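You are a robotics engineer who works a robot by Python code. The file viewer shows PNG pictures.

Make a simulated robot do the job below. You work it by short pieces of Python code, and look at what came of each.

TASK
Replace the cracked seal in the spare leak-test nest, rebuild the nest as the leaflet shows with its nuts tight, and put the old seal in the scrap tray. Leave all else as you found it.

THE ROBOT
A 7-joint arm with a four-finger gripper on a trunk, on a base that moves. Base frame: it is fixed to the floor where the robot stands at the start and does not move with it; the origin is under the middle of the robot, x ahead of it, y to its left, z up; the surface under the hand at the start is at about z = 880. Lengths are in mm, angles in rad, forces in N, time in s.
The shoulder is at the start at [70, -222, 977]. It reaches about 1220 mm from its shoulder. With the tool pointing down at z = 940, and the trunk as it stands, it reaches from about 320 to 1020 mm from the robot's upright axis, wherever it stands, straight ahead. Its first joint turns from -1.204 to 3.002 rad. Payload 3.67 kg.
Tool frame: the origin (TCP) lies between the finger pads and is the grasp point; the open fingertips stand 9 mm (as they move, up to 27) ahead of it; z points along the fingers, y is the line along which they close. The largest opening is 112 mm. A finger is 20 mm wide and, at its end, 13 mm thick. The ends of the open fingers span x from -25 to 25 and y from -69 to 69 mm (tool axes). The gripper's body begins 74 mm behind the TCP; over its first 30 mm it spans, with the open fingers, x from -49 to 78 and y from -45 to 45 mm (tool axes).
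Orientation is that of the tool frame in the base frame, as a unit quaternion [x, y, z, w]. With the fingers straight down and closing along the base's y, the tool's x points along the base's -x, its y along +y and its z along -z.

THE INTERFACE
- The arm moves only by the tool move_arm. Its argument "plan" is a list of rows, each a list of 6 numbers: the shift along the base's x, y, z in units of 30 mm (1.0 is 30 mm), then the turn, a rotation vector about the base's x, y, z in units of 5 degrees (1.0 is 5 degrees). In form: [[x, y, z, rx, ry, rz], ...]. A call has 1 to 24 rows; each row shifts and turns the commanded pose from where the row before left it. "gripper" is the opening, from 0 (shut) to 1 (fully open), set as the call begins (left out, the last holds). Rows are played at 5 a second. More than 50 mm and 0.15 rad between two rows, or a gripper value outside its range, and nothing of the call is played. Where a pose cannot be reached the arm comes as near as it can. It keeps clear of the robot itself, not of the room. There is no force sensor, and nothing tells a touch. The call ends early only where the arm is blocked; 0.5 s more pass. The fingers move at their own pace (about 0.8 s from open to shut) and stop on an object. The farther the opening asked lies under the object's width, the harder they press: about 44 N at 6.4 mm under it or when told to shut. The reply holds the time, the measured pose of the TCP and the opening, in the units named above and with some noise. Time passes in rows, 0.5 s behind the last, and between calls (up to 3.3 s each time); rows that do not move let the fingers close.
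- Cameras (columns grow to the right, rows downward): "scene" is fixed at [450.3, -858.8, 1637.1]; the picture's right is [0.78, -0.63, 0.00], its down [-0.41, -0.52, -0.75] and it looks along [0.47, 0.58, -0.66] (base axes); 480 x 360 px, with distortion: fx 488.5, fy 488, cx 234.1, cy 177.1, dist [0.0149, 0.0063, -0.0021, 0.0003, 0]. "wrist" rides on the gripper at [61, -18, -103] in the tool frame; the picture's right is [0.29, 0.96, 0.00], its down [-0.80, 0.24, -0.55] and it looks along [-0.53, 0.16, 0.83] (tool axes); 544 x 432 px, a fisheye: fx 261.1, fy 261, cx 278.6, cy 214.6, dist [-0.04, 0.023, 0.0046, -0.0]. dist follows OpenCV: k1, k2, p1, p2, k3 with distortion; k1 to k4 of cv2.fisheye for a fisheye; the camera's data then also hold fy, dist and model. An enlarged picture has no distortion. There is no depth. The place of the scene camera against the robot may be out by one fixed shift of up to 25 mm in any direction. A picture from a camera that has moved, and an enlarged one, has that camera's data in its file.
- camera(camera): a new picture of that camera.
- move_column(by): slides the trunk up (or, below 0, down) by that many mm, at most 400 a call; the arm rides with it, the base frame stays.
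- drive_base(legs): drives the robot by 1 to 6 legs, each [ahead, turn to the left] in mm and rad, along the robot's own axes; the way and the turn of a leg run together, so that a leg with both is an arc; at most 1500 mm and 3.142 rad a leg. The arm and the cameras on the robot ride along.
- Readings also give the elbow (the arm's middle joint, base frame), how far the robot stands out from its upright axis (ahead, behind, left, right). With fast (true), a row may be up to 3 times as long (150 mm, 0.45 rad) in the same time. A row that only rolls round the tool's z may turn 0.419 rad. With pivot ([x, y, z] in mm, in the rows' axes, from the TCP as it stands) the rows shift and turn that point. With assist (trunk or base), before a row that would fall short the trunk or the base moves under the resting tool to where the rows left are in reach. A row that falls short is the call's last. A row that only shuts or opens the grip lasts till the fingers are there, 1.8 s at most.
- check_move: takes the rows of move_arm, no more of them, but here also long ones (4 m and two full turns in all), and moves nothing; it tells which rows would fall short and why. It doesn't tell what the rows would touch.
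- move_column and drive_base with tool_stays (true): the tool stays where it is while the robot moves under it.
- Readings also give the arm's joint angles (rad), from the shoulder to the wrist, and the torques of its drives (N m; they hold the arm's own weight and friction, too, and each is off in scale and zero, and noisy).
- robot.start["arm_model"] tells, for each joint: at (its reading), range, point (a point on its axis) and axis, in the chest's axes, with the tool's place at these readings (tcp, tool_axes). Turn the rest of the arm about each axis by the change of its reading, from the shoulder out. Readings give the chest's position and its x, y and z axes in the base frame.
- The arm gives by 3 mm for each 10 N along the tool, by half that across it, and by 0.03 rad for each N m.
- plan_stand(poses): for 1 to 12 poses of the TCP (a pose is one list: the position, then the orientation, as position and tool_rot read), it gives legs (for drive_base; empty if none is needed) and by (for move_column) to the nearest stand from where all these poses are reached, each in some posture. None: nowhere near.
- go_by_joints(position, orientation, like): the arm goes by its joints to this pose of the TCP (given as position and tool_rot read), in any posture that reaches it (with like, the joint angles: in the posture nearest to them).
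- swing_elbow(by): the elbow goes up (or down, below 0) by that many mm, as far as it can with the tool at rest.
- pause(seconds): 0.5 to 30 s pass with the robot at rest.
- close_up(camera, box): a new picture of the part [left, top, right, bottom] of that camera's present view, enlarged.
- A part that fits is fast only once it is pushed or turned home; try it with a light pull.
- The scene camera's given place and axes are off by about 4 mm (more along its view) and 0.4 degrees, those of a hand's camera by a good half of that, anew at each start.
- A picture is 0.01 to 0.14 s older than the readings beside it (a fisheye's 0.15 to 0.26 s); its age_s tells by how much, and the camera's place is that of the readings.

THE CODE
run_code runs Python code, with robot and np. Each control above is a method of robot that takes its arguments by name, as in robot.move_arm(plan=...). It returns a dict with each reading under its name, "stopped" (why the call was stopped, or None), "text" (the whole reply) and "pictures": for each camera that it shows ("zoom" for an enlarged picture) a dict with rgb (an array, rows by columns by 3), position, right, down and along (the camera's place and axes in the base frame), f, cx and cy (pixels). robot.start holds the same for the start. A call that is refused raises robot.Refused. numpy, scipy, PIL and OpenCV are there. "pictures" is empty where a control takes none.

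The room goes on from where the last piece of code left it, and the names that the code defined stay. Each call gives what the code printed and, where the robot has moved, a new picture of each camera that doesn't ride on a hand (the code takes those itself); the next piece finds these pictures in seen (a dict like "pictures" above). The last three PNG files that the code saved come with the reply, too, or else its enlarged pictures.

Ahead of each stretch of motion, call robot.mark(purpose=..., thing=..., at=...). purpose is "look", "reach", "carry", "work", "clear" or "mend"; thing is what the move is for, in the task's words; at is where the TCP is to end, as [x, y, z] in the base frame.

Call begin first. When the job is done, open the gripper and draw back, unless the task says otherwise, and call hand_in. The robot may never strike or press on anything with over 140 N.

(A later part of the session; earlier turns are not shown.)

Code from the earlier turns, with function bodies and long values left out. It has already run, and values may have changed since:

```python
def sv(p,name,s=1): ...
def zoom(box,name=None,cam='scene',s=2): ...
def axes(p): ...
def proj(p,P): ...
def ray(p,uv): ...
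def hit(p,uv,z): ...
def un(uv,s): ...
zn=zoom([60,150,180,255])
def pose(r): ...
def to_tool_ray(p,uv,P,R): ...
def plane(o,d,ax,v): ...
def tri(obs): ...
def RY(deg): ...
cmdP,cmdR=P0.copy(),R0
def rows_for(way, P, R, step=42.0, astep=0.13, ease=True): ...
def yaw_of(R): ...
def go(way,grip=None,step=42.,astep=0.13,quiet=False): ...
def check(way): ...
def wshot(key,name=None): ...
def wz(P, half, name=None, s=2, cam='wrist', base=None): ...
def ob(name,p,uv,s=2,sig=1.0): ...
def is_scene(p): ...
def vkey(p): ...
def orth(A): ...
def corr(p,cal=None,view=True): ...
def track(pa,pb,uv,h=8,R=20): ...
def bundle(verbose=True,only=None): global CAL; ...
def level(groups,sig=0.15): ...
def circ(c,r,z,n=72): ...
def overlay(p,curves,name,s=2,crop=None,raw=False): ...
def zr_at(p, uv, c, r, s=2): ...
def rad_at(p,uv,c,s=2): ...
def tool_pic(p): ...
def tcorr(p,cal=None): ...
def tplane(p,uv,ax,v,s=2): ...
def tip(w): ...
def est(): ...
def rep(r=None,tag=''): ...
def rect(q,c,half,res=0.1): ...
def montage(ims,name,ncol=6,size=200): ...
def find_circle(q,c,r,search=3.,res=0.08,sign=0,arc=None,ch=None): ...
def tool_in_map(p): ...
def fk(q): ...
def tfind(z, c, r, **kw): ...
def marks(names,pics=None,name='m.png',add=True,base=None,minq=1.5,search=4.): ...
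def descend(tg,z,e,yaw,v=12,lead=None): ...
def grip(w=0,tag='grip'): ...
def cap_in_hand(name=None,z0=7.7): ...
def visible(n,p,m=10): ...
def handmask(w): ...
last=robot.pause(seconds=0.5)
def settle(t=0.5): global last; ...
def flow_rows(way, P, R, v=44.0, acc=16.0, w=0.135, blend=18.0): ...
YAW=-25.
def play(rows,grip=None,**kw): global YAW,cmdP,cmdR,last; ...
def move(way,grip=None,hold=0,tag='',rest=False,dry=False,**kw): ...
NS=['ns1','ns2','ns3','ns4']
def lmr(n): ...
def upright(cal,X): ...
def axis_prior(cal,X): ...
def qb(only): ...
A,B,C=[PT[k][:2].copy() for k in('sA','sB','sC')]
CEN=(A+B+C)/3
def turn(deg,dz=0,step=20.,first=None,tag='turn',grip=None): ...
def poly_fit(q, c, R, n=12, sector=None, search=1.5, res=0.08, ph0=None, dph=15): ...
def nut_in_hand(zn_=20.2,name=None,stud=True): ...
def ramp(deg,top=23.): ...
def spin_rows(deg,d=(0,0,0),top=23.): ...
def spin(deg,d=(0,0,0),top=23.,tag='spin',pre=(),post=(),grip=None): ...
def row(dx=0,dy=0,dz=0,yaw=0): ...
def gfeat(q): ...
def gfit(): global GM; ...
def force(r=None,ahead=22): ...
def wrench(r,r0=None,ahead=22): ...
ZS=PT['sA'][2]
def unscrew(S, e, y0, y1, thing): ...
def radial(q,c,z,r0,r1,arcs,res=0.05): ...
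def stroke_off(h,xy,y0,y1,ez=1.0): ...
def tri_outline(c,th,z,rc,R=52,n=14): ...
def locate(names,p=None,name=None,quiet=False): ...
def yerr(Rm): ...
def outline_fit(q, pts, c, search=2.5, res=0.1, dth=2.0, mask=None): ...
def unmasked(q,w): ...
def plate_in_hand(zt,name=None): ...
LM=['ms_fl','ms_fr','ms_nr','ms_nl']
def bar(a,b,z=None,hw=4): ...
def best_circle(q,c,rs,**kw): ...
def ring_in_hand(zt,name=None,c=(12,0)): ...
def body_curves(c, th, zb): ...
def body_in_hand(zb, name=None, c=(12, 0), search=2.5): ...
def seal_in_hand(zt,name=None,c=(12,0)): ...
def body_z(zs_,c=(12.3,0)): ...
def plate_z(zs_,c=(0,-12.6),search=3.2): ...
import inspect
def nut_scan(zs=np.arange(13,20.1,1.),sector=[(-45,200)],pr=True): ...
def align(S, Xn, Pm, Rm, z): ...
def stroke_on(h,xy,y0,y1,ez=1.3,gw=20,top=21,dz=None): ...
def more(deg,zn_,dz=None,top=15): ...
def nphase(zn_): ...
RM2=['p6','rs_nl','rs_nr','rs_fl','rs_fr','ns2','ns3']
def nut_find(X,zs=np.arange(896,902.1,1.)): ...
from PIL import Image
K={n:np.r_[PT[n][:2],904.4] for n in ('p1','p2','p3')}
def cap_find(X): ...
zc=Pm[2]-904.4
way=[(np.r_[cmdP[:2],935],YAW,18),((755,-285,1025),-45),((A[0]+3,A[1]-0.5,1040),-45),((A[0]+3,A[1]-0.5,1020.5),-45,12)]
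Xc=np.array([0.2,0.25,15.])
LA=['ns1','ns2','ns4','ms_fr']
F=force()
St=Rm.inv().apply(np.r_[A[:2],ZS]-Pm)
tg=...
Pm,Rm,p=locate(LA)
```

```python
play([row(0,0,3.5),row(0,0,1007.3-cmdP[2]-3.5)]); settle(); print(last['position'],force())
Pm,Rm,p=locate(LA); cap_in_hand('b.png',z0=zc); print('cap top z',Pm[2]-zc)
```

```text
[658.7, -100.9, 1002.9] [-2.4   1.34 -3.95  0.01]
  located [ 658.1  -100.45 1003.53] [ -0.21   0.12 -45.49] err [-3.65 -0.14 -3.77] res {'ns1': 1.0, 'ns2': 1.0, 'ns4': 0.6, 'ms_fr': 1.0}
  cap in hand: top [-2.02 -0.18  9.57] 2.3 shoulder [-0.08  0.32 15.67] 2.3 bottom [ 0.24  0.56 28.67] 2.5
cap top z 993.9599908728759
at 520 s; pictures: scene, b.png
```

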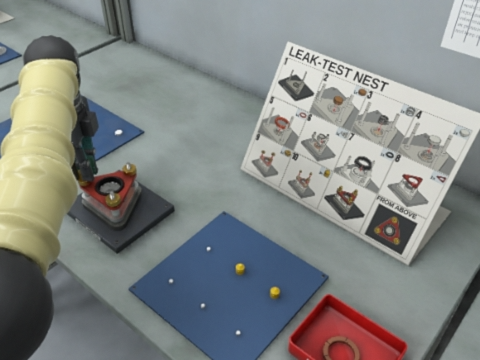

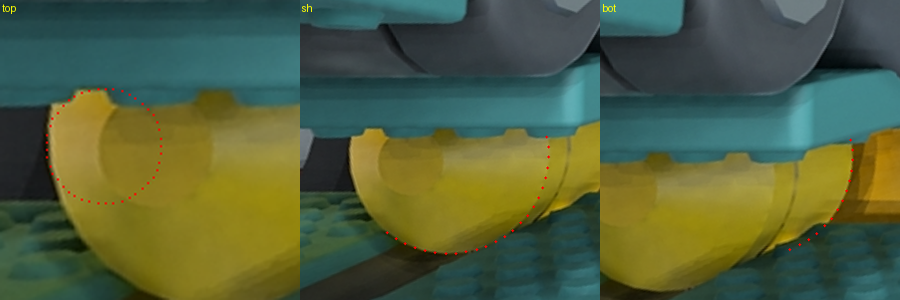

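```python
robot.mark(purpose='clear',thing='yellow cap',at=[A[0],A[1],1035])
play([row(0,0,-1.5),row()],35)
robot.mark(purpose='reach',thing='yellow cap',at=[K['p2'][0],K['p2'][1],913.8])
k=K['p2']
way=[(np.r_[cmdP[:2],1042],YAW,26),((k[0]-22,k[1]+55,1005),-45),((k[0]+2.8,k[1]+0.2,945),-45,25)]
move(way,blend=20,rest=True)
RM3=RM2+['p4','p5','p1']
Pm,Rm,p=locate(RM3,name='m.png')
X1,X2=cap_find(k); print(k)
zoom([60,150,180,255],'a.png');
```

```text
t 523.5 cmd [ 798.94 -424.67  945.  ] read [ 797.2 -425.1  942.4] cam [ 796.21 -425.54  943.02] err [-2.73 -0.87 -1.98] rpy [ -0.07   0.06 -45.49] cmdyaw -45.0 grip 35.0 stop None
    q [ 2.12  0.95  1.13  1.51  1.88  1.61 -1.84] tau [ 37.48 -11.82  23.    -4.45  -0.13  -0.12   0.12]
  located [ 796.86 -424.88  942.27] [ -0.07   0.02 -45.46] err [-2.07 -0.21 -2.73] res {'p6': 0.2, 'rs_nr': 0.9, 'rs_fl': 0.6, 'p5': 0.9, 'p1': 1.9}
  cap top [ 796.3  -423.91  904.4 ] 3.3 shoulder [ 796.56 -424.05  898.3 ] 4.2
[ 796.14 -424.87  904.4 ]
at 524 s; pictures: scene, m.png, b.png, a.png
```

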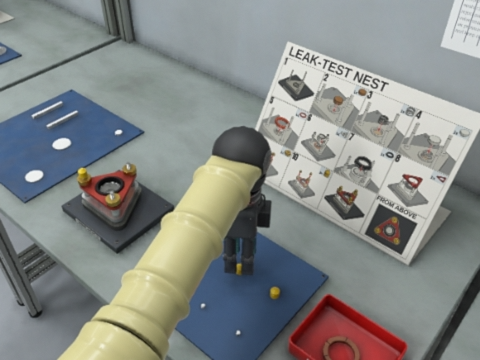

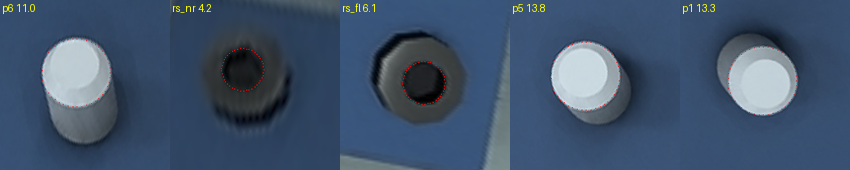

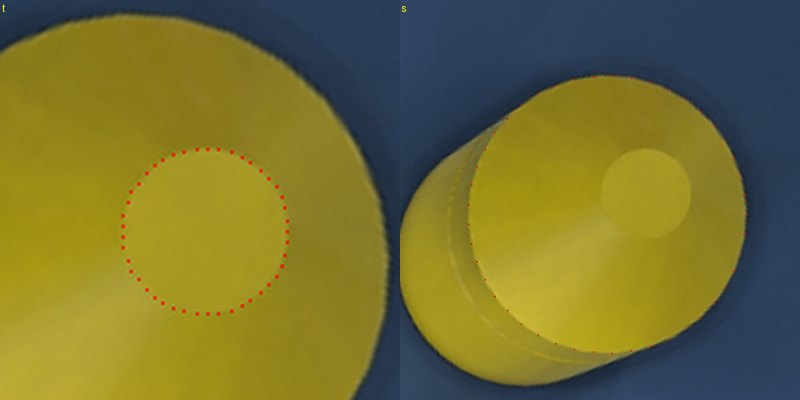

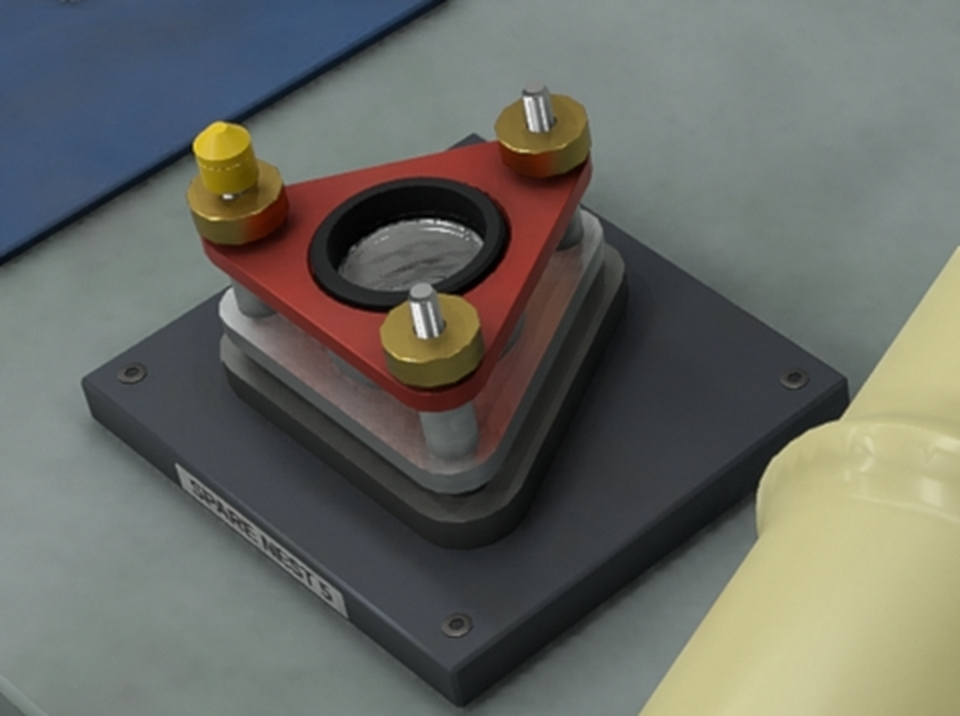

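```python
e=Pm-cmdP+[0,0,0.4]
descend(np.array([796.35,-423.95]),913.9,e,-45,v=14); settle(); print(force())
Pm,Rm,p=locate(RM3)
zc=Pm[2]-904.4; X,X2,X3=cap_in_hand('b.png',z0=zc)
```

```text
t 524.6 cmd [ 798.42 -423.74  916.23] read [ 794.  -424.5  914.2] cam [ 795.88 -424.1   912.97] err [-2.55 -0.36 -3.26] rpy [ -0.09   0.   -45.45] cmdyaw -45.0 grip 35.0 stop None
    q [ 2.09  0.96  1.12  1.54  1.86  1.57 -1.83] tau [ 37.83 -10.13  23.65  -3.93   0.12   0.    -0.04]
[-0.22  0.06  0.3   0.07]
  located [ 795.1  -423.88  914.1 ] [ -0.07  -0.01 -45.45] err [-3.32 -0.13 -2.13] res {'p6': 0.4, 'rs_nr': 1.5, 'rs_fl': 0.9, 'p5': 0.7, 'p1': 2.5}
  cap in hand: top [-0.82  0.86  9.7 ] 3.1 shoulder [-1.12  0.96 15.8 ] 4.1 bottom [-0.96  0.88 28.8 ] 4.0
at 525 s; pictures: scene, b.png
```

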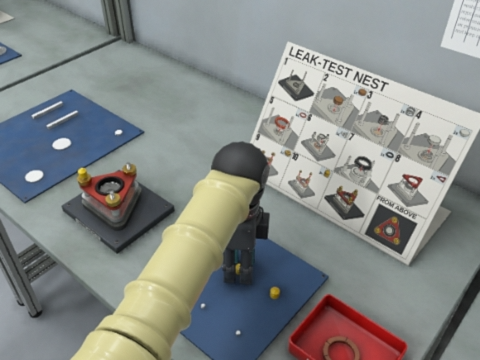

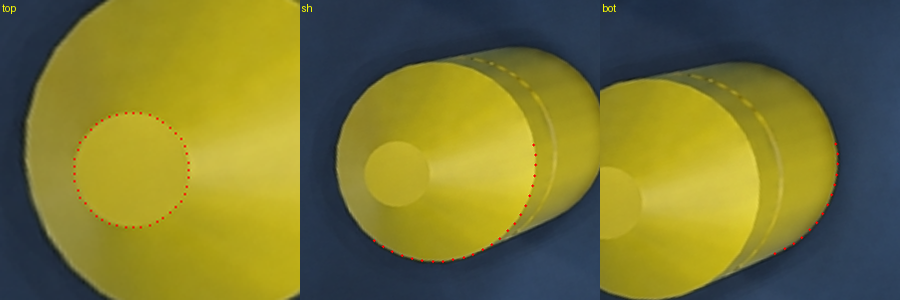

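```python
d=cmdR.apply([-1.05,0.75,0])
play([row(d[0],d[1],0)],24); grip(0)
Pm,Rm,p=locate(RM3); zc=Pm[2]-904.4; cap_in_hand('b.png',z0=zc)
if 10<last['grip_width']<12.5:
    robot.mark(purpose='carry',thing='yellow cap',at=[B[0],B[1],1004])
    way=[(np.r_[cmdP[:2],935],YAW,18),((782,-345,1022),-45),((B[0]+3.2,B[1]-0.3,1040),-45),((B[0]+3.2,B[1]-0.3,1020.5),-45,12)]
    move(way,blend=25,rest=True)
    Pm,Rm,p=locate(NS+['sC']+LM,name='m.png')
    X,X2,X3=cap_in_hand('b.png',z0=zc); sv(p,'a.png',2)
    print('stud in tool',Rm.inv().apply(np.r_[B[:2],ZS]-Pm))
```

```text
grip width 11.3 wrench [0.18 0.03 0.28 0.03]
  located [ 795.76 -424.34  914.22] [ -0.05   0.12 -45.45] err [-3.94 -0.38 -2.01] res {'p6': 0.1, 'rs_nr': 1.0, 'rs_fl': 1.4, 'p5': 0.7, 'p1': 1.7}
  cap in hand: top [0.62 0.06 9.82] 2.4 shoulder [ 0.24  0.24 15.92] 3.0 bottom [ 0.24  0.16 28.92] 3.0
 t 529.9 cmd [ 745.75 -129.74 1020.5 ] read [ 743.8 -128.7 1018.3] cam [ 743.25 -129.96 1020.69] err [-2.49 -0.22  0.19] rpy [  0.01   0.11 -45.47] cmdyaw -45.0 grip 11.3 stop None
    q [ 2.19  0.63  1.23  1.66  2.06  1.58 -1.4 ] tau [40.31 -3.35 22.15 -7.66 -0.1  -0.02  0.06]
  located [ 742.22 -129.03 1018.88] [ -0.06   0.04 -45.48] err [-3.52  0.71 -1.62] res {'ns2': 1.8, 'ns4': 0.9, 'sC': 0.8, 'ms_fr': 1.0}
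  cap in hand: top [0.54 0.14 9.82] 1.8 shoulder [ 0.24  0.24 15.92] 2.6 bottom [ 0.4   0.16 28.92] 1.9
stud in tool [-0.54 -0.02 33.86]
at 530 s; pictures: scene, m.png, b.png, a.png
```

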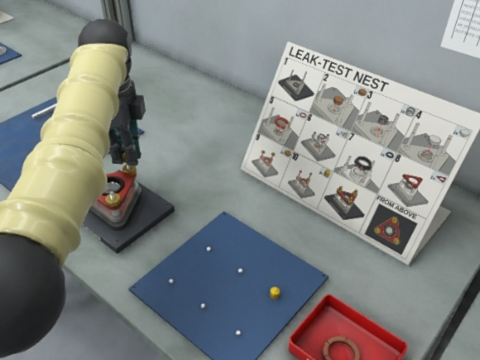

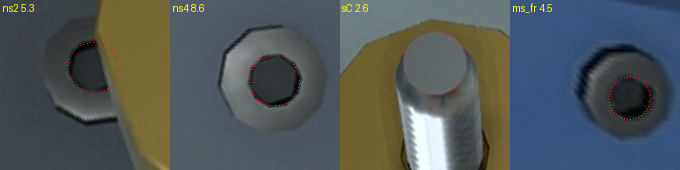

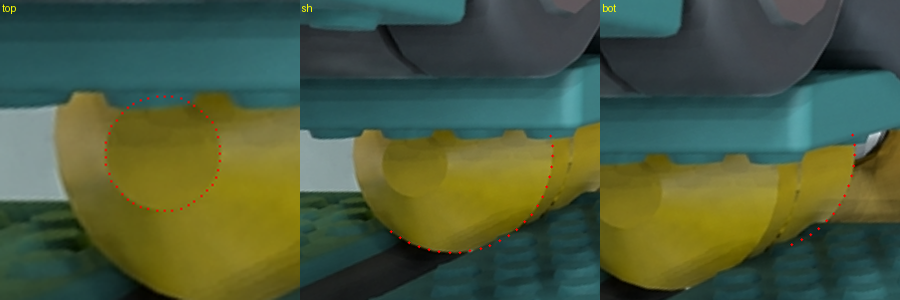

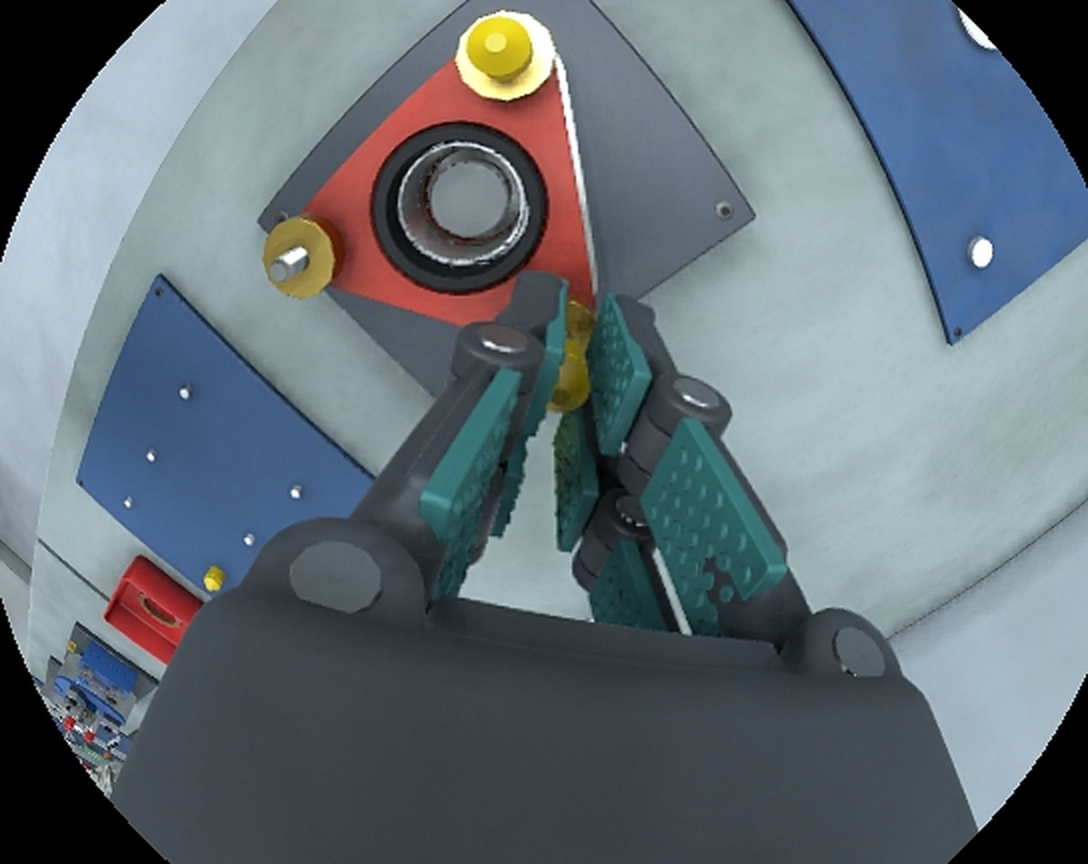

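```python
def cap_on(S,L,zc):
    global Pm,Rm,p
    Xc=np.array([0.3,0.2,15.])
    tg=align(S,Xc,Pm,Rm,999.4+zc); print(tg)
    move([(np.r_[tg[:2],cmdP[2]-2],YAW,3),(tg,YAW,4)],blend=1,rest=True)
    F=force(); print(F)
    Pm,Rm,p=locate(L); St=Rm.inv().apply(np.r_[S[:2],ZS]-Pm); print('stud in tool',St)
    if not(F[2]<4 and Pm[2]<1001.2+zc): print('not in'); return False
    ez=Pm[2]-cmdP[2]
    robot.mark(purpose='work',thing='yellow cap',at=[S[0],S[1],994+zc])
    tg=align(S,Xc,Pm,Rm,994.0+zc-5.0)
    move([(tg,YAW,3.5)],rest=True); print('press',force())
    Pm,Rm,p=locate(L); cap_in_hand('b.png',z0=zc); print('cap top z',Pm[2]-zc); z0=Pm[2]
    if Pm[2]-zc>994.9: print('not home'); return False
    d=z0-ez+1.9-cmdP[2]
    play([row(0,0,d*0.55),row(0,0,d*0.45)]); settle(); print('pull',last['position'],force())
    Pm,Rm,p=locate(L); cap_in_hand('b.png',z0=zc); print('cap top z',Pm[2]-zc,'rise',Pm[2]-z0)
    return Pm[2]-z0<0.6
LB=['ns4','sC','ms_fr','capA']
Pm,Rm,p=locate(LB,name='m.png')
print('stud in tool',Rm.inv().apply(np.r_[B[:2],ZS]-Pm))
ok=cap_on(B,LB,zc); print(ok)
```

```text
located [ 742.38 -129.25 1018.65] [ -0.05   0.21 -45.54] err [-3.37  0.49 -1.85] res {'ns4': 0.6, 'sC': 1.1, 'ms_fr': 0.2, 'capA': 1.2}
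stud in tool [-0.38  0.01 33.62]
[ 746.06 -130.34 1011.07]
 t 531.3 cmd [ 746.06 -130.34 1011.07] read [ 743.1 -129.6 1009.7] cam [ 742.73 -130.88 1009.33] err [-3.33 -0.55 -1.74] rpy [  0.01   0.16 -45.56] cmdyaw -45.0 grip 11.3 stop None
    q [ 2.18  0.63  1.22  1.67  2.05  1.56 -1.4 ] tau [39.99 -3.71 22.15 -6.81 -0.09 -0.06  0.06]
[-0.23  0.1  -0.12  0.03]
  located [ 742.64 -129.89 1008.63] [ -0.06   0.28 -45.56] err [-3.42  0.44 -2.44] res {'ns4': 0.6, 'sC': 1.0, 'ms_fr': 0.4, 'capA': 1.2}
stud in tool [ 0.28  0.28 23.61]
 t 532.7 cmd [ 746.14 -130.3  1001.26] read [ 744.1 -130.7 1004.5] cam [ 742.21 -131.63 1003.28] err [-3.93 -1.33  2.02] rpy [  0.08  -0.05 -45.53] cmdyaw -45.0 grip 11.3 stop None
    q [ 2.17  0.64  1.22  1.68  2.05  1.55 -1.4 ] tau [33.13 -5.12 17.43 -2.27  0.79  0.29  0.15]
press [ 3.74 -0.98 10.87  0.11]
  located [ 742.94 -130.15 1003.57] [  0.14   0.02 -45.53] err [-3.2   0.15  2.31] res {'ns4': 0.6, 'sC': 0.8, 'ms_fr': 0.1, 'capA': 0.8}
  cap in hand: top [0.54 0.14 9.82] 1.8 shoulder [ 0.24  0.24 15.92] 2.6 bottom [ 0.4   0.16 28.92] 2.4
cap top z 993.753391848545
pull [744.2, -130.7, 1004.5] [ 2.03 -0.44 -1.35  0.02]
  located [ 743.05 -130.06 1003.73] [ -0.05   0.11 -45.49] err [-3.08  0.24 -4.18] res {'ns4': 0.6, 'sC': 0.7, 'ms_fr': 0.3, 'capA': 0.9}
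  cap in hand: top [0.54 0.14 9.82] 1.8 shoulder [ 0.24  0.16 15.92] 2.5 bottom [ 0.4   0.16 28.92] 2.5
cap top z 993.9144427492062 rise 0.16105090066116645
True
at 534 s; pictures: scene, m.png, b.png
```

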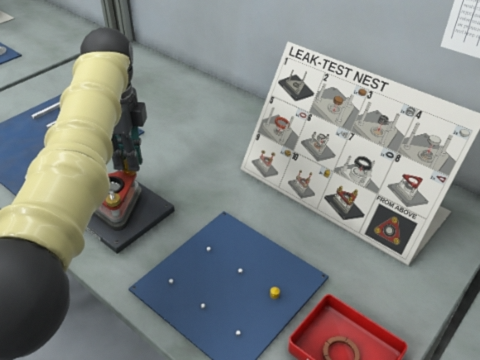

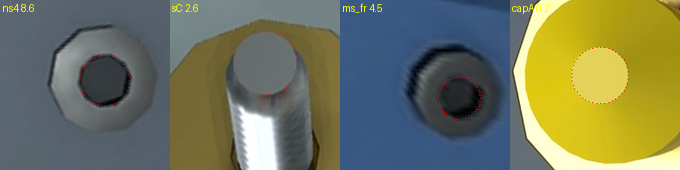

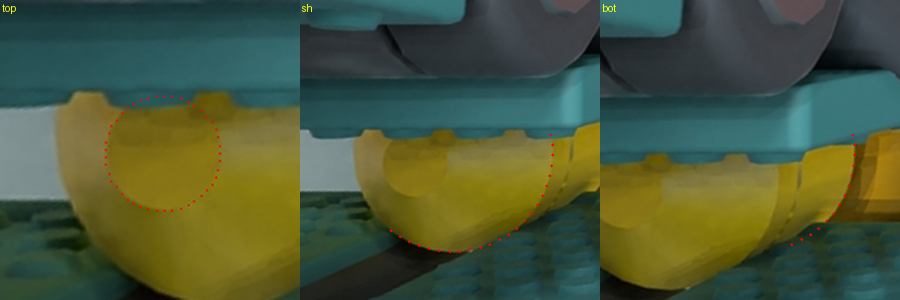

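```python
z0=Pm[2]
play([row(0,0,0.9)]); settle(); print('pull',last['position'],force())
Pm,Rm,p=locate(LB); print('rise',Pm[2]-z0)
```

```text
pull [744.3, -130.7, 1004.5] [ 1.06 -0.43 -3.89 -0.02]
  located [ 743.05 -130.08 1003.7 ] [ -0.06   0.15 -45.51] err [-3.09  0.23 -5.11] res {'ns4': 0.6, 'sC': 1.1, 'ms_fr': 0.4, 'capA': 1.3}
rise -0.0347702828967158
at 535 s; pictures: scene, 1407_zoom.png, 1408_zoom.png, 1409_zoom.png
```

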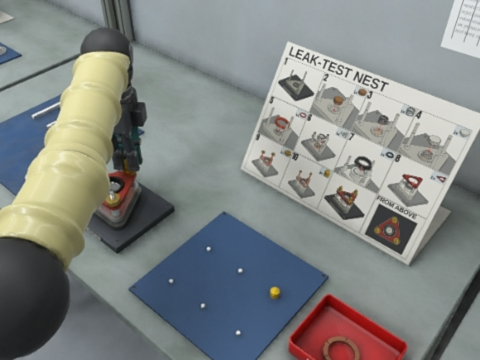

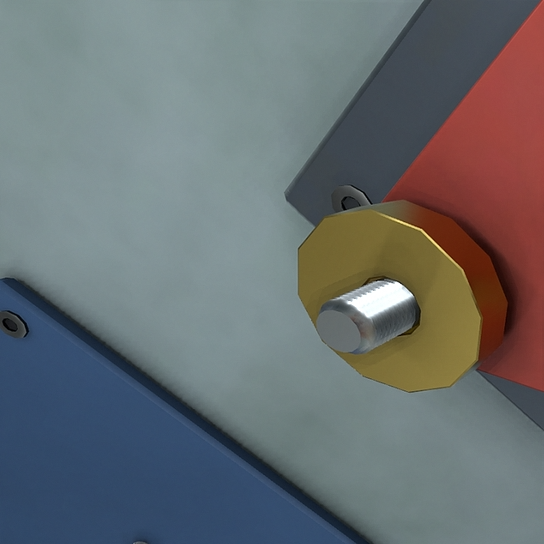

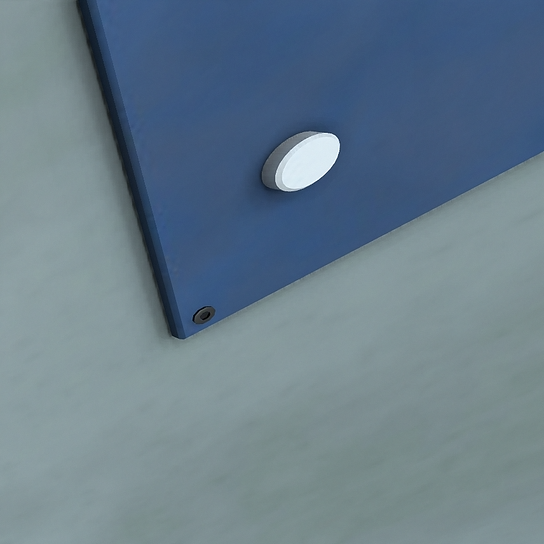

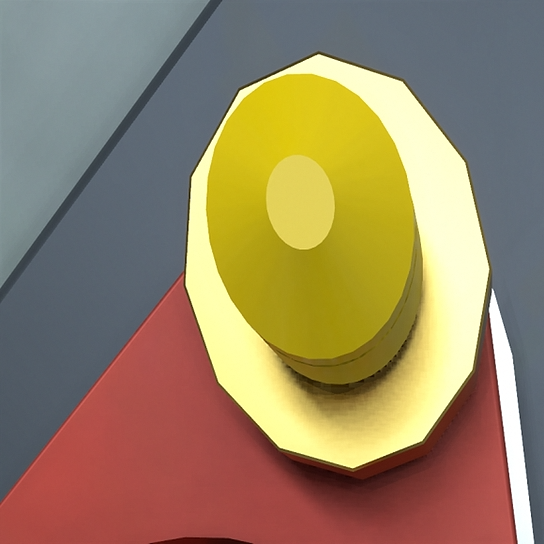

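```python
robot.mark(purpose='clear',thing='yellow cap',at=[B[0],B[1],1035])
play([row(0,0,-2.2),row()],35)
k=K['p3']
robot.mark(purpose='reach',thing='yellow cap',at=[k[0],k[1],913.8])
way=[(np.r_[cmdP[:2],1042],YAW,26),((k[0]-8,k[1]+60,1005),-45),((k[0]+3.0,k[1]+0.6,945),-45,25)]
move(way,blend=20,rest=True)
RM3=RM2+['p4','p5','p1','p2']
Pm,Rm,p=locate(RM3,name='m.png')
X1,X2=cap_find(k); print(k)
sv(p,'a.png',2)
```

```text
t 539.0 cmd [ 813.91 -502.91  945.  ] read [ 812.4 -502.9  941.9] cam [ 810.92 -503.79  941.49] err [-2.99 -0.89 -3.51] rpy [ -0.05   0.18 -45.41] cmdyaw -45.0 grip 35.4 stop None
    q [ 2.11  0.98  1.11  1.39  1.86  1.63 -2.  ] tau [ 37.19 -13.23  23.23  -3.59  -0.02   0.     0.11]
  located [ 811.69 -503.15  942.03] [ -0.02   0.16 -45.41] err [-2.22 -0.24 -2.97] res {'p6': 0.8, 'rs_nr': 0.7, 'rs_fl': 1.3, 'p1': 0.5, 'p2': 1.1}
  cap top [ 811.23 -503.03  904.4 ] 3.4 shoulder [ 811.49 -503.17  898.3 ] 4.0
[ 810.91 -503.51  904.4 ]
at 539 s; pictures: scene, m.png, b.png, a.png
```

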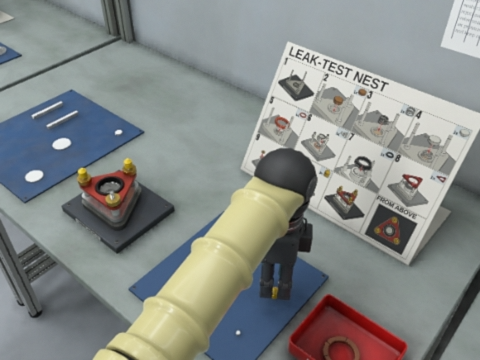

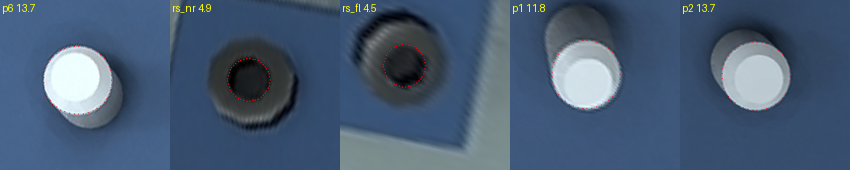

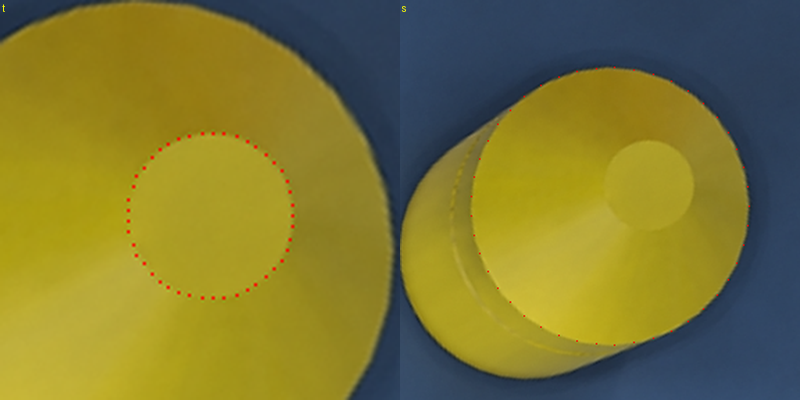

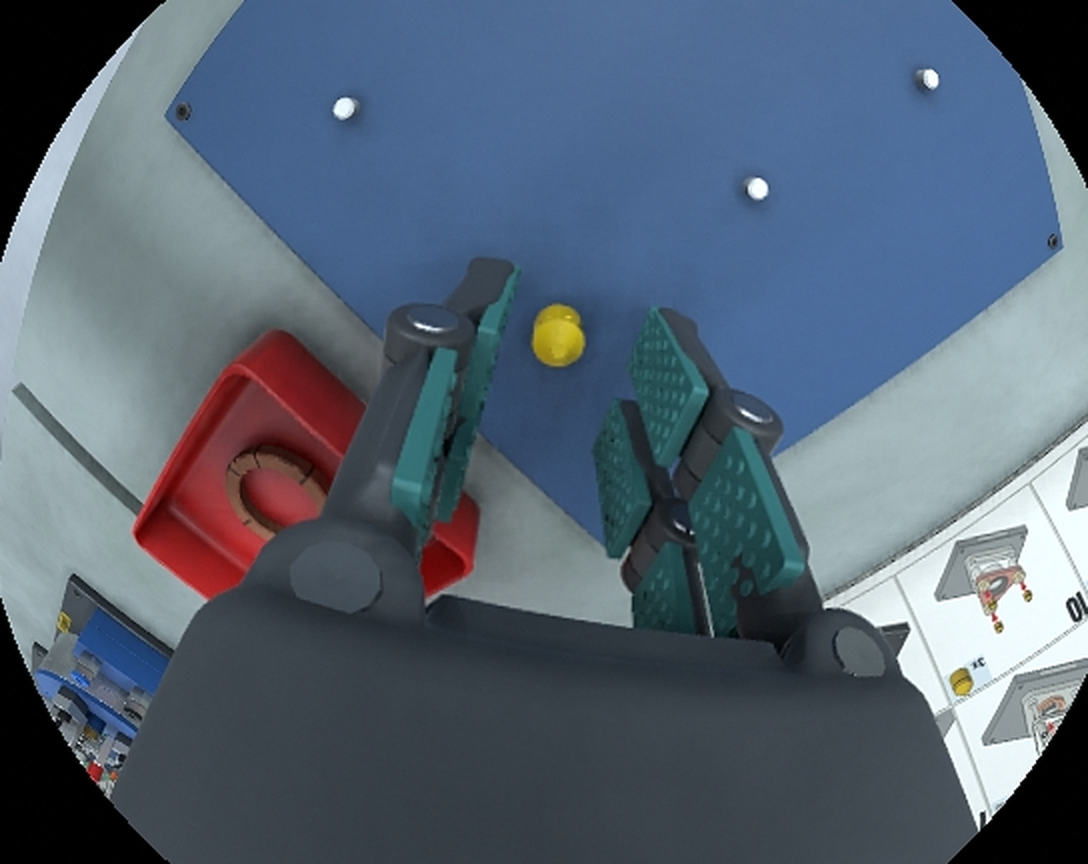

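```python
e=Pm-cmdP+[-0.6,0,0.5]
descend(np.array([811.3,-503.05]),913.9,e,-45,v=14); settle(); print(force())
Pm,Rm,p=locate(RM3)
zc=Pm[2]-904.4; X,X2,X3=cap_in_hand('b.png',z0=zc)
```

```text
t 539.9 cmd [ 814.12 -502.81  916.37] read [ 811.  -502.1  913.7] cam [ 812.06 -503.47  914.02] err [-2.06 -0.65 -2.35] rpy [ -0.12   0.14 -45.45] cmdyaw -45.0 grip 35.4 stop None
    q [ 2.09  0.99  1.1   1.41  1.85  1.59 -1.99] tau [ 37.6  -12.01  22.8   -3.7   -0.01  -0.08   0.06]
[-0.5   0.48  0.28  0.04]
  located [ 811.51 -502.37  913.93] [ -0.12   0.17 -45.4 ] err [-2.62  0.45 -2.44] res {'p6': 1.0, 'rs_nr': 1.1, 'p1': 0.5, 'p2': 0.3}
  cap in hand: top [-0.18 -0.58  9.53] 2.9 shoulder [-0.56 -0.48 15.63] 4.3 bottom [-0.4  -0.56 28.63] 4.5
at 540 s; pictures: scene, b.png
```

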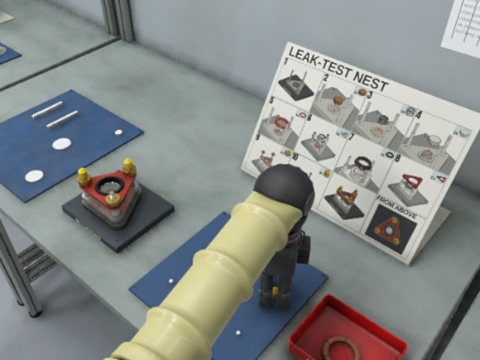

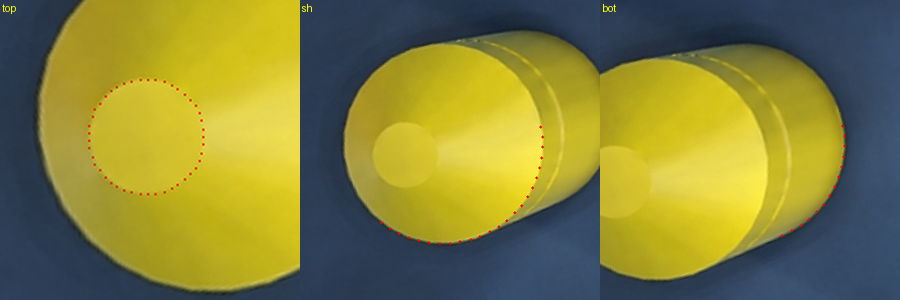

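```python
d=cmdR.apply([-0.5,-0.6,0])
play([row(d[0],d[1],0),row(),row()],0)
print(last['grip_width'],force())
Pm,Rm,p=locate(RM3); zc=Pm[2]-904.4; cap_in_hand('b.png',z0=zc)
if 10<last['grip_width']<12.5:
    robot.mark(purpose='carry',thing='yellow cap',at=[C[0],C[1],1004])
    way=[(np.r_[cmdP[:2],935],YAW,18),((775,-420,1018),-45),((C[0]+3.4,C[1]-0.3,1040),-45),((C[0]+3.4,C[1]-0.3,1020.5),-45,12)]
    move(way,blend=25,rest=True)
    Pm,Rm,p=locate(NS+['capA','capB']+LM+['rs_nl','p4'],name='m.png')
    X,X2,X3=cap_in_hand('b.png',z0=zc); sv(p,'a.png',2)
    print('stud in tool',Rm.inv().apply(np.r_[C[:2],ZS]-Pm))
```

```text
11.1 [-0.03  0.13  0.16  0.07]
  located [ 811.2  -503.05  913.48] [ -0.11   0.24 -45.4 ] err [-2.85  0.54 -2.89] res {'p6': 1.0, 'rs_nr': 1.0, 'p1': 0.5, 'p2': 0.4}
  cap in hand: top [0.86 0.22 9.08] 2.3 shoulder [ 0.56  0.24 15.18] 3.0 bottom [ 0.48 -0.08 28.18] 2.7
 t 544.7 cmd [ 677.61 -188.28 1020.5 ] read [ 676.1 -189.9 1018.8] cam [ 673.45 -189.97 1018.51] err [-4.16 -1.69 -1.99] rpy [ -0.     0.18 -45.45] cmdyaw -45.0 grip 11.1 stop None
    q [ 2.24  0.8   1.23  1.85  2.05  1.6  -1.37] tau [34.99 -7.75 22.09 -7.32  0.    0.03  0.06]
  located [ 674.43 -188.7  1019.  ] [ -0.08   0.23 -45.45] err [-3.18 -0.42 -1.5 ] res {'ns1': 1.1, 'ns2': 0.9, 'ns4': 0.4, 'capA': 1.0, 'capB': 0.9, 'ms_fr': 1.0, 'rs_nl': 0.2, 'p4': 0.6}
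  cap in hand: top [0.78 0.22 9.08] 2.1 shoulder [ 0.48  0.24 15.18] 2.7 bottom [ 0.4   0.   28.18] 2.0
stud in tool [ 0.53  0.4  33.98]
at 545 s; pictures: scene, m.png, b.png, a.png
```

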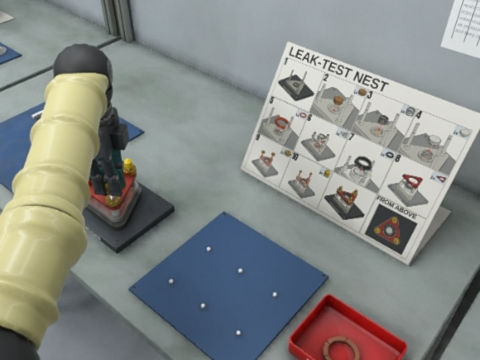

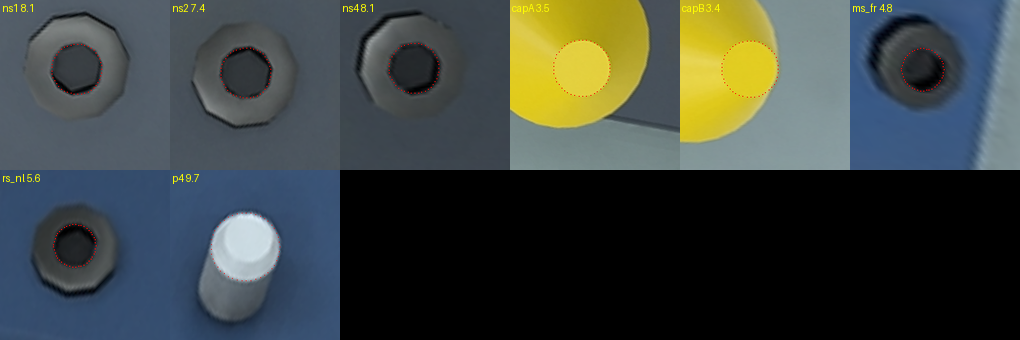

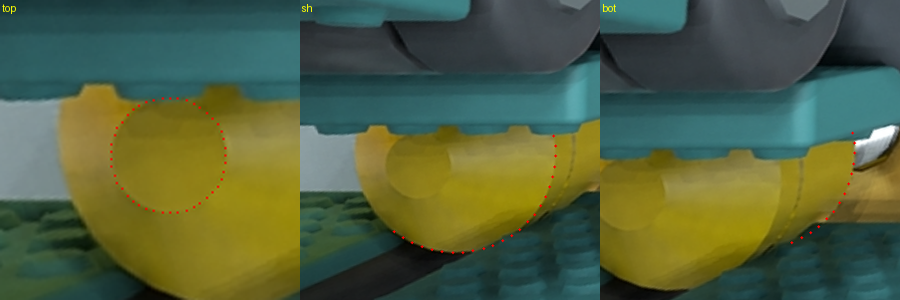

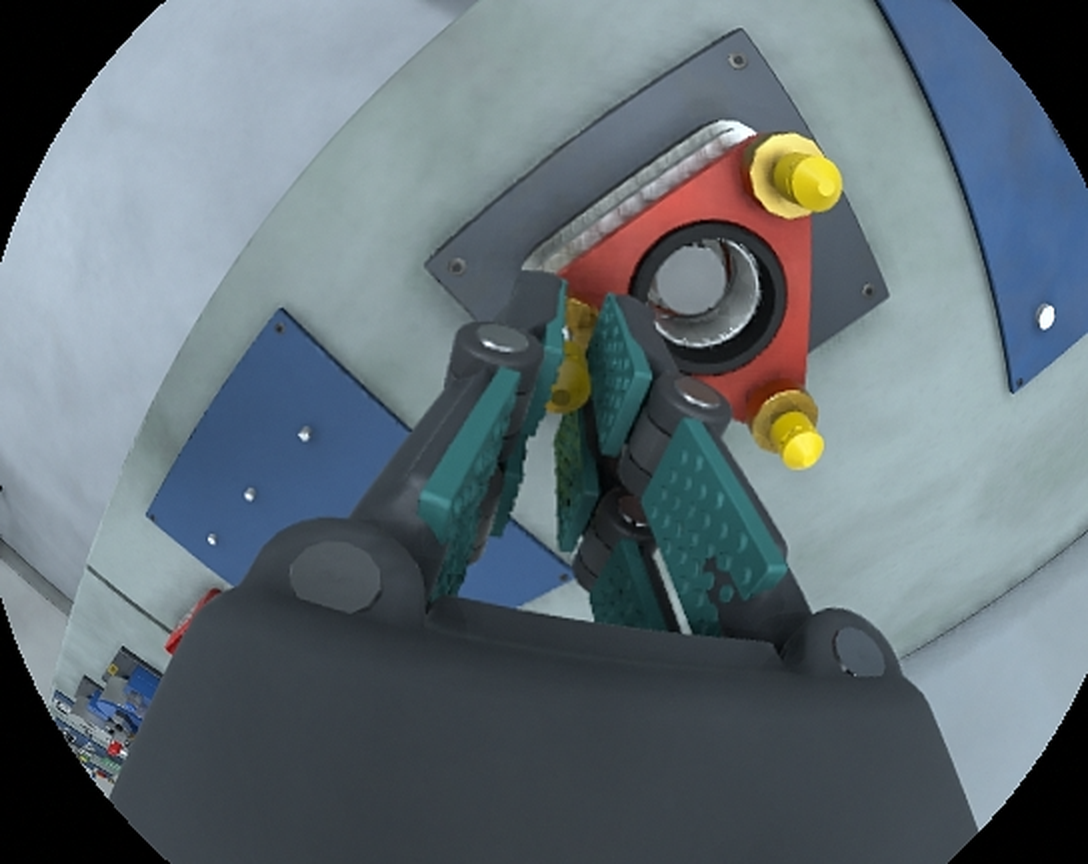

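```python
src=inspect.getsource(cap_on).replace('+1.9-cmdP[2]','+2.3-cmdP[2]'); exec(src)
LC2=['ns1','ns2','ns4','capA','capB','rs_nl','p4']
ok=cap_on(C,LC2,zc); print(ok)
```

```text
[ 677.56 -187.96 1009.98]
 t 546.1 cmd [ 677.56 -187.96 1009.98] read [ 674.4 -188.5 1008.3] cam [ 674.85 -187.77 1007.98] err [-2.71  0.2  -2.  ] rpy [  0.11   0.15 -45.46] cmdyaw -45.0 grip 11.1 stop None
    q [ 2.23  0.8   1.22  1.86  2.04  1.58 -1.36] tau [34.03 -7.43 21.99 -6.1   0.18 -0.16  0.04]
[ 0.39 -0.72  0.89  0.02]
  located [ 674.2  -188.11 1007.93] [ -0.07   0.18 -45.46] err [-3.36 -0.14 -2.05] res {'ns1': 0.8, 'ns2': 1.3, 'ns4': 0.3, 'capA': 0.9, 'capB': 1.1, 'rs_nl': 0.7, 'p4': 0.7}
stud in tool [ 0.01  0.13 22.91]
 t 547.4 cmd [ 677.72 -188.23 1000.13] read [ 676.4 -188.6 1003.3] cam [ 675.03 -187.8  1003.26] err [-2.69  0.43  3.13] rpy [  0.23   0.11 -45.49] cmdyaw -45.0 grip 11.1 stop None
    q [ 2.23  0.8   1.22  1.87  2.04  1.57 -1.36] tau [27.29 -9.21 17.36 -1.79  0.9  -0.02  0.02]
press [ 3.36 -2.23 12.39 -0.02]
  located [ 674.66 -188.67 1003.72] [  0.17   0.1  -45.51] err [-3.06 -0.44  3.59] res {'ns1': 0.6, 'ns2': 0.5, 'ns4': 0.3, 'capA': 0.3, 'capB': 0.9, 'rs_nl': 0.1, 'p4': 0.7}
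  cap in hand: top [0.78 0.22 9.08] 2.1 shoulder [ 0.4   0.24 15.18] 2.5 bottom [ 0.4   0.   28.18] 2.6
cap top z 994.6343324220343
pull [676.5, -188.6, 1003.3] [ 2.06 -0.14 -3.84  0.01]
  located [ 674.83 -188.66 1003.72] [  0.06   0.15 -45.48] err [-2.89 -0.44 -4.35] res {'ns1': 0.9, 'ns2': 0.8, 'ns4': 0.4, 'capA': 0.6, 'capB': 1.0, 'rs_nl': 0.3, 'p4': 0.6}
  cap in hand: top [0.7  0.22 9.08] 2.1 shoulder [ 0.4   0.24 15.18] 2.6 bottom [ 0.48 -0.08 28.18] 2.6
cap top z 994.6352361755246 rise 0.000903753490320014
True
at 549 s; pictures: scene, b.png
```

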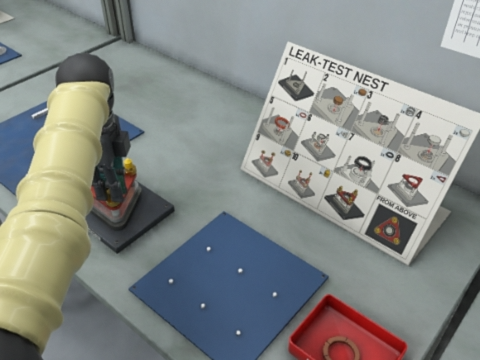

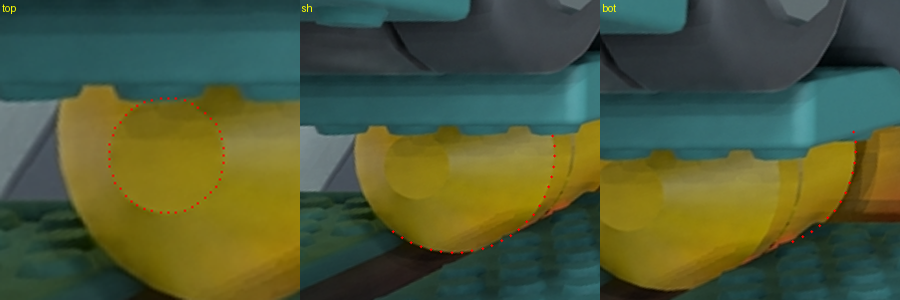

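```python
robot.mark(purpose='clear',thing='yellow cap',at=[780,-390,1070])
play([row(0,0,-2.0),row()],40)
move([(np.r_[cmdP[:2],1060],YAW,26),((783,-390,1072),-45)],grip=112,blend=22,rest=True)
z1=zoom([60,150,180,255],'a.png')
a=z1['rgb'].astype(float).mean(2); b=zn['rgb'].astype(float).mean(2)
Image.fromarray(np.clip(np.dstack([a,b,b])*1.5,0,255).astype(np.uint8)).crop((80,20,340,290)).resize((1040,1080),Image.BICUBIC).save('b.png')
s0=robot.start['pictures']['scene']['rgb']; s1=robot.camera(camera='scene')['pictures']['scene']['rgb']
Image.fromarray(np.hstack([s0,s1])).resize((1920,720),Image.BICUBIC).save('c.png')
```

```text
t 552.0 cmd [ 783. -390. 1072.] read [ 781.3 -391.7 1070.6] cam [ 781.54 -391.12 1070.83] err [-1.46 -1.12 -1.17] rpy [ -0.1   -0.06 -45.06] cmdyaw -45.0 grip 111.5 stop None
    q [ 2.23  0.88  1.19  1.45  1.96  1.76 -1.82] tau [ 37.96 -12.95  22.17  -4.27  -0.08  -0.06   0.1 ]
at 552 s; pictures: scene, a.png, b.png, c.png
```

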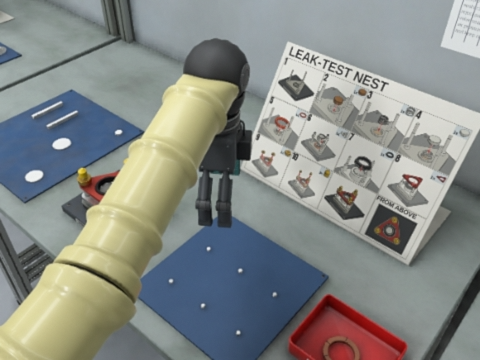

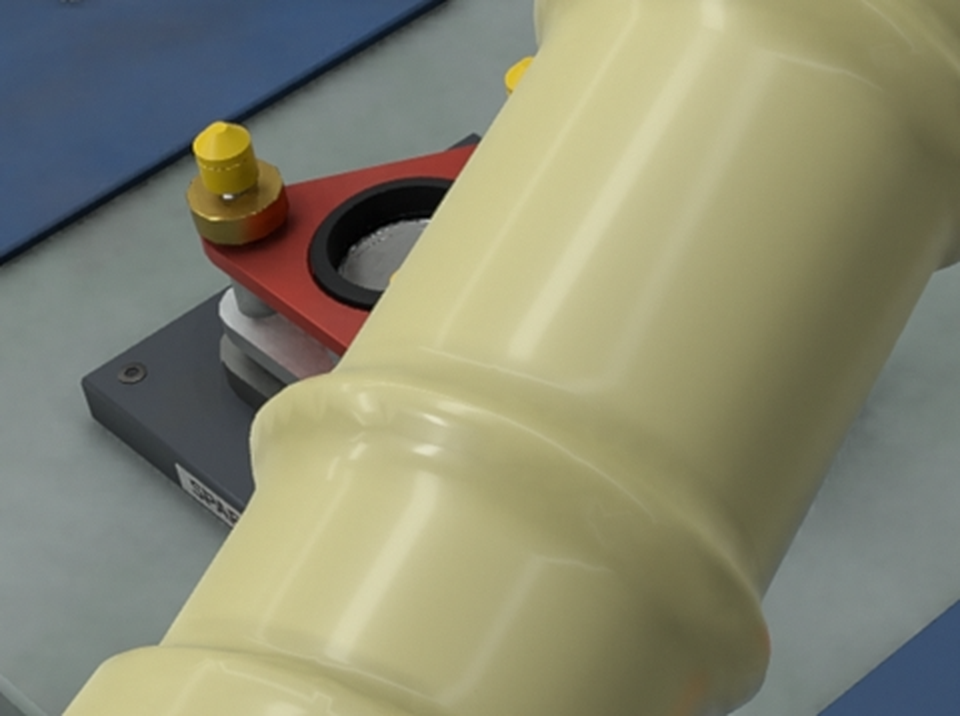

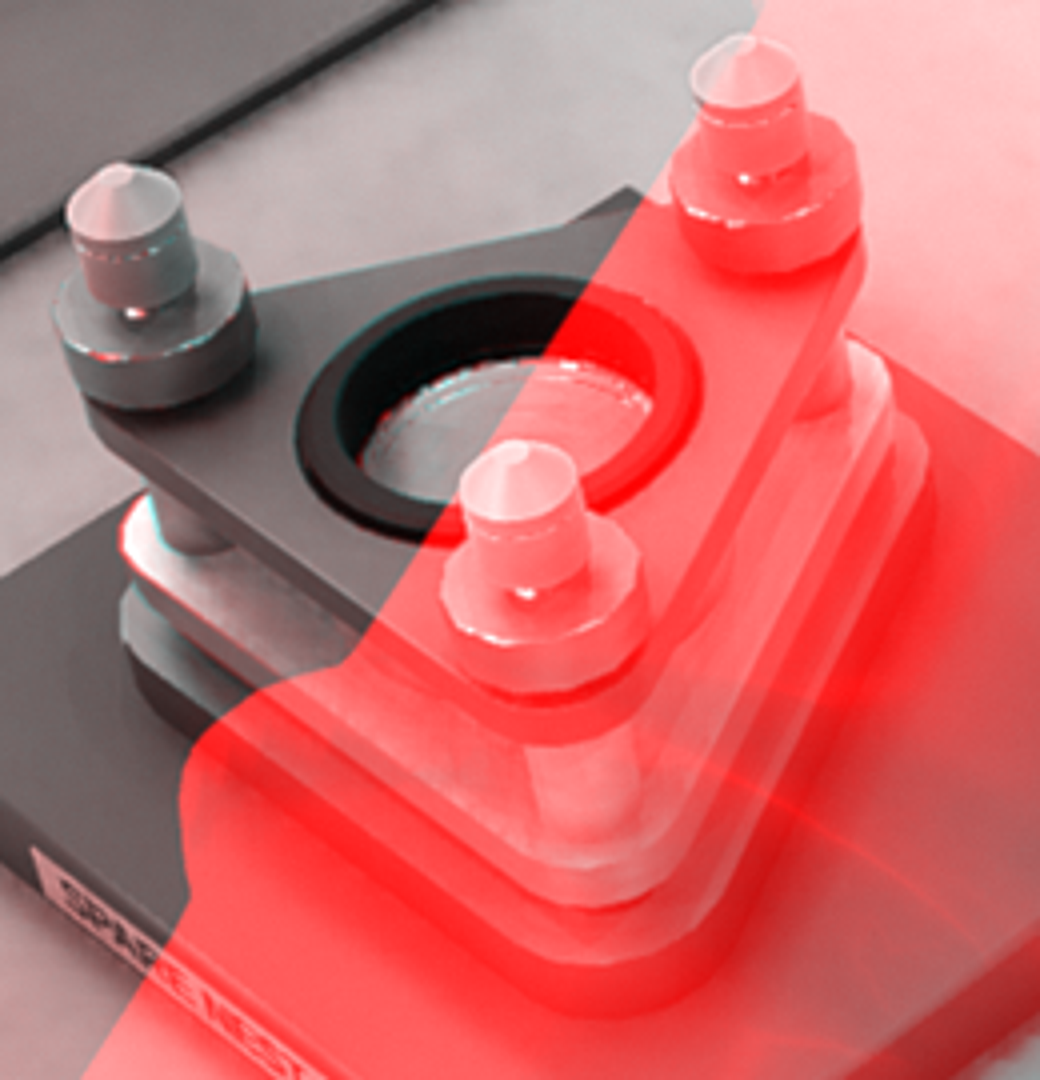

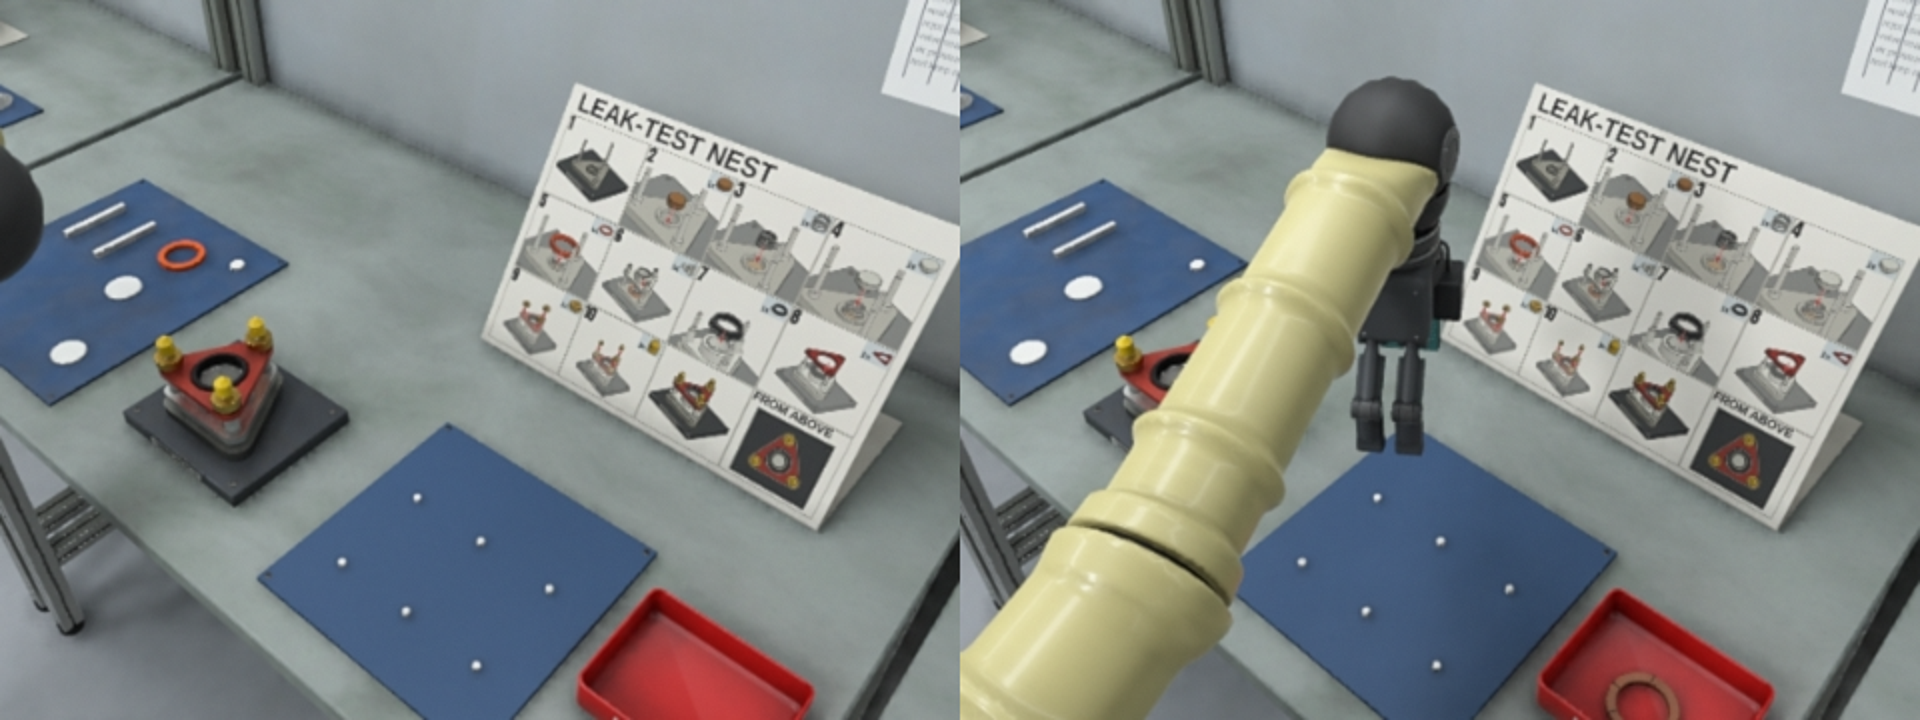

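```python
p=wshot('x','a.png')
z=wz(np.r_[CEN[:2],960],60,'b.png',base=p)
Pm,Rm,p=locate(NS+['rs_nl','rs_fl','p1','p4','p5'],p=p)
print(marks(['capA','capB','capC'],name='c.png',add=False,base=p))
```

```text
located [ 781.22 -390.79 1071.05] [ -0.07  -0.04 -45.06] err [-1.78 -0.79 -0.95] res {'ns3': 0.4, 'rs_fl': 1.0, 'p1': 2.6, 'p4': 0.4, 'p5': 0.4}
Traceback (most recent call last):
  File "code167", line 4, in <module>
    print(marks(['capA','capB','capC'],name='c.png',add=False,base=p))
          ~~~~~^^^^^^^^^^^^^^^^^^^^^^^^^^^^^^^^^^^^^^^^^^^^^^^^^^^^^^
  File "code26", line 10, in marks
    if name: montage(ims,name,6,170)
             ~~~~~~~^^^^^^^^^^^^^^^^
  File "code20", line 11, in montage
    M.save(name)
    ~~~~~~^^^^^^
ValueError: cannot write empty image
at 552 s; pictures: a.png, b.png
```

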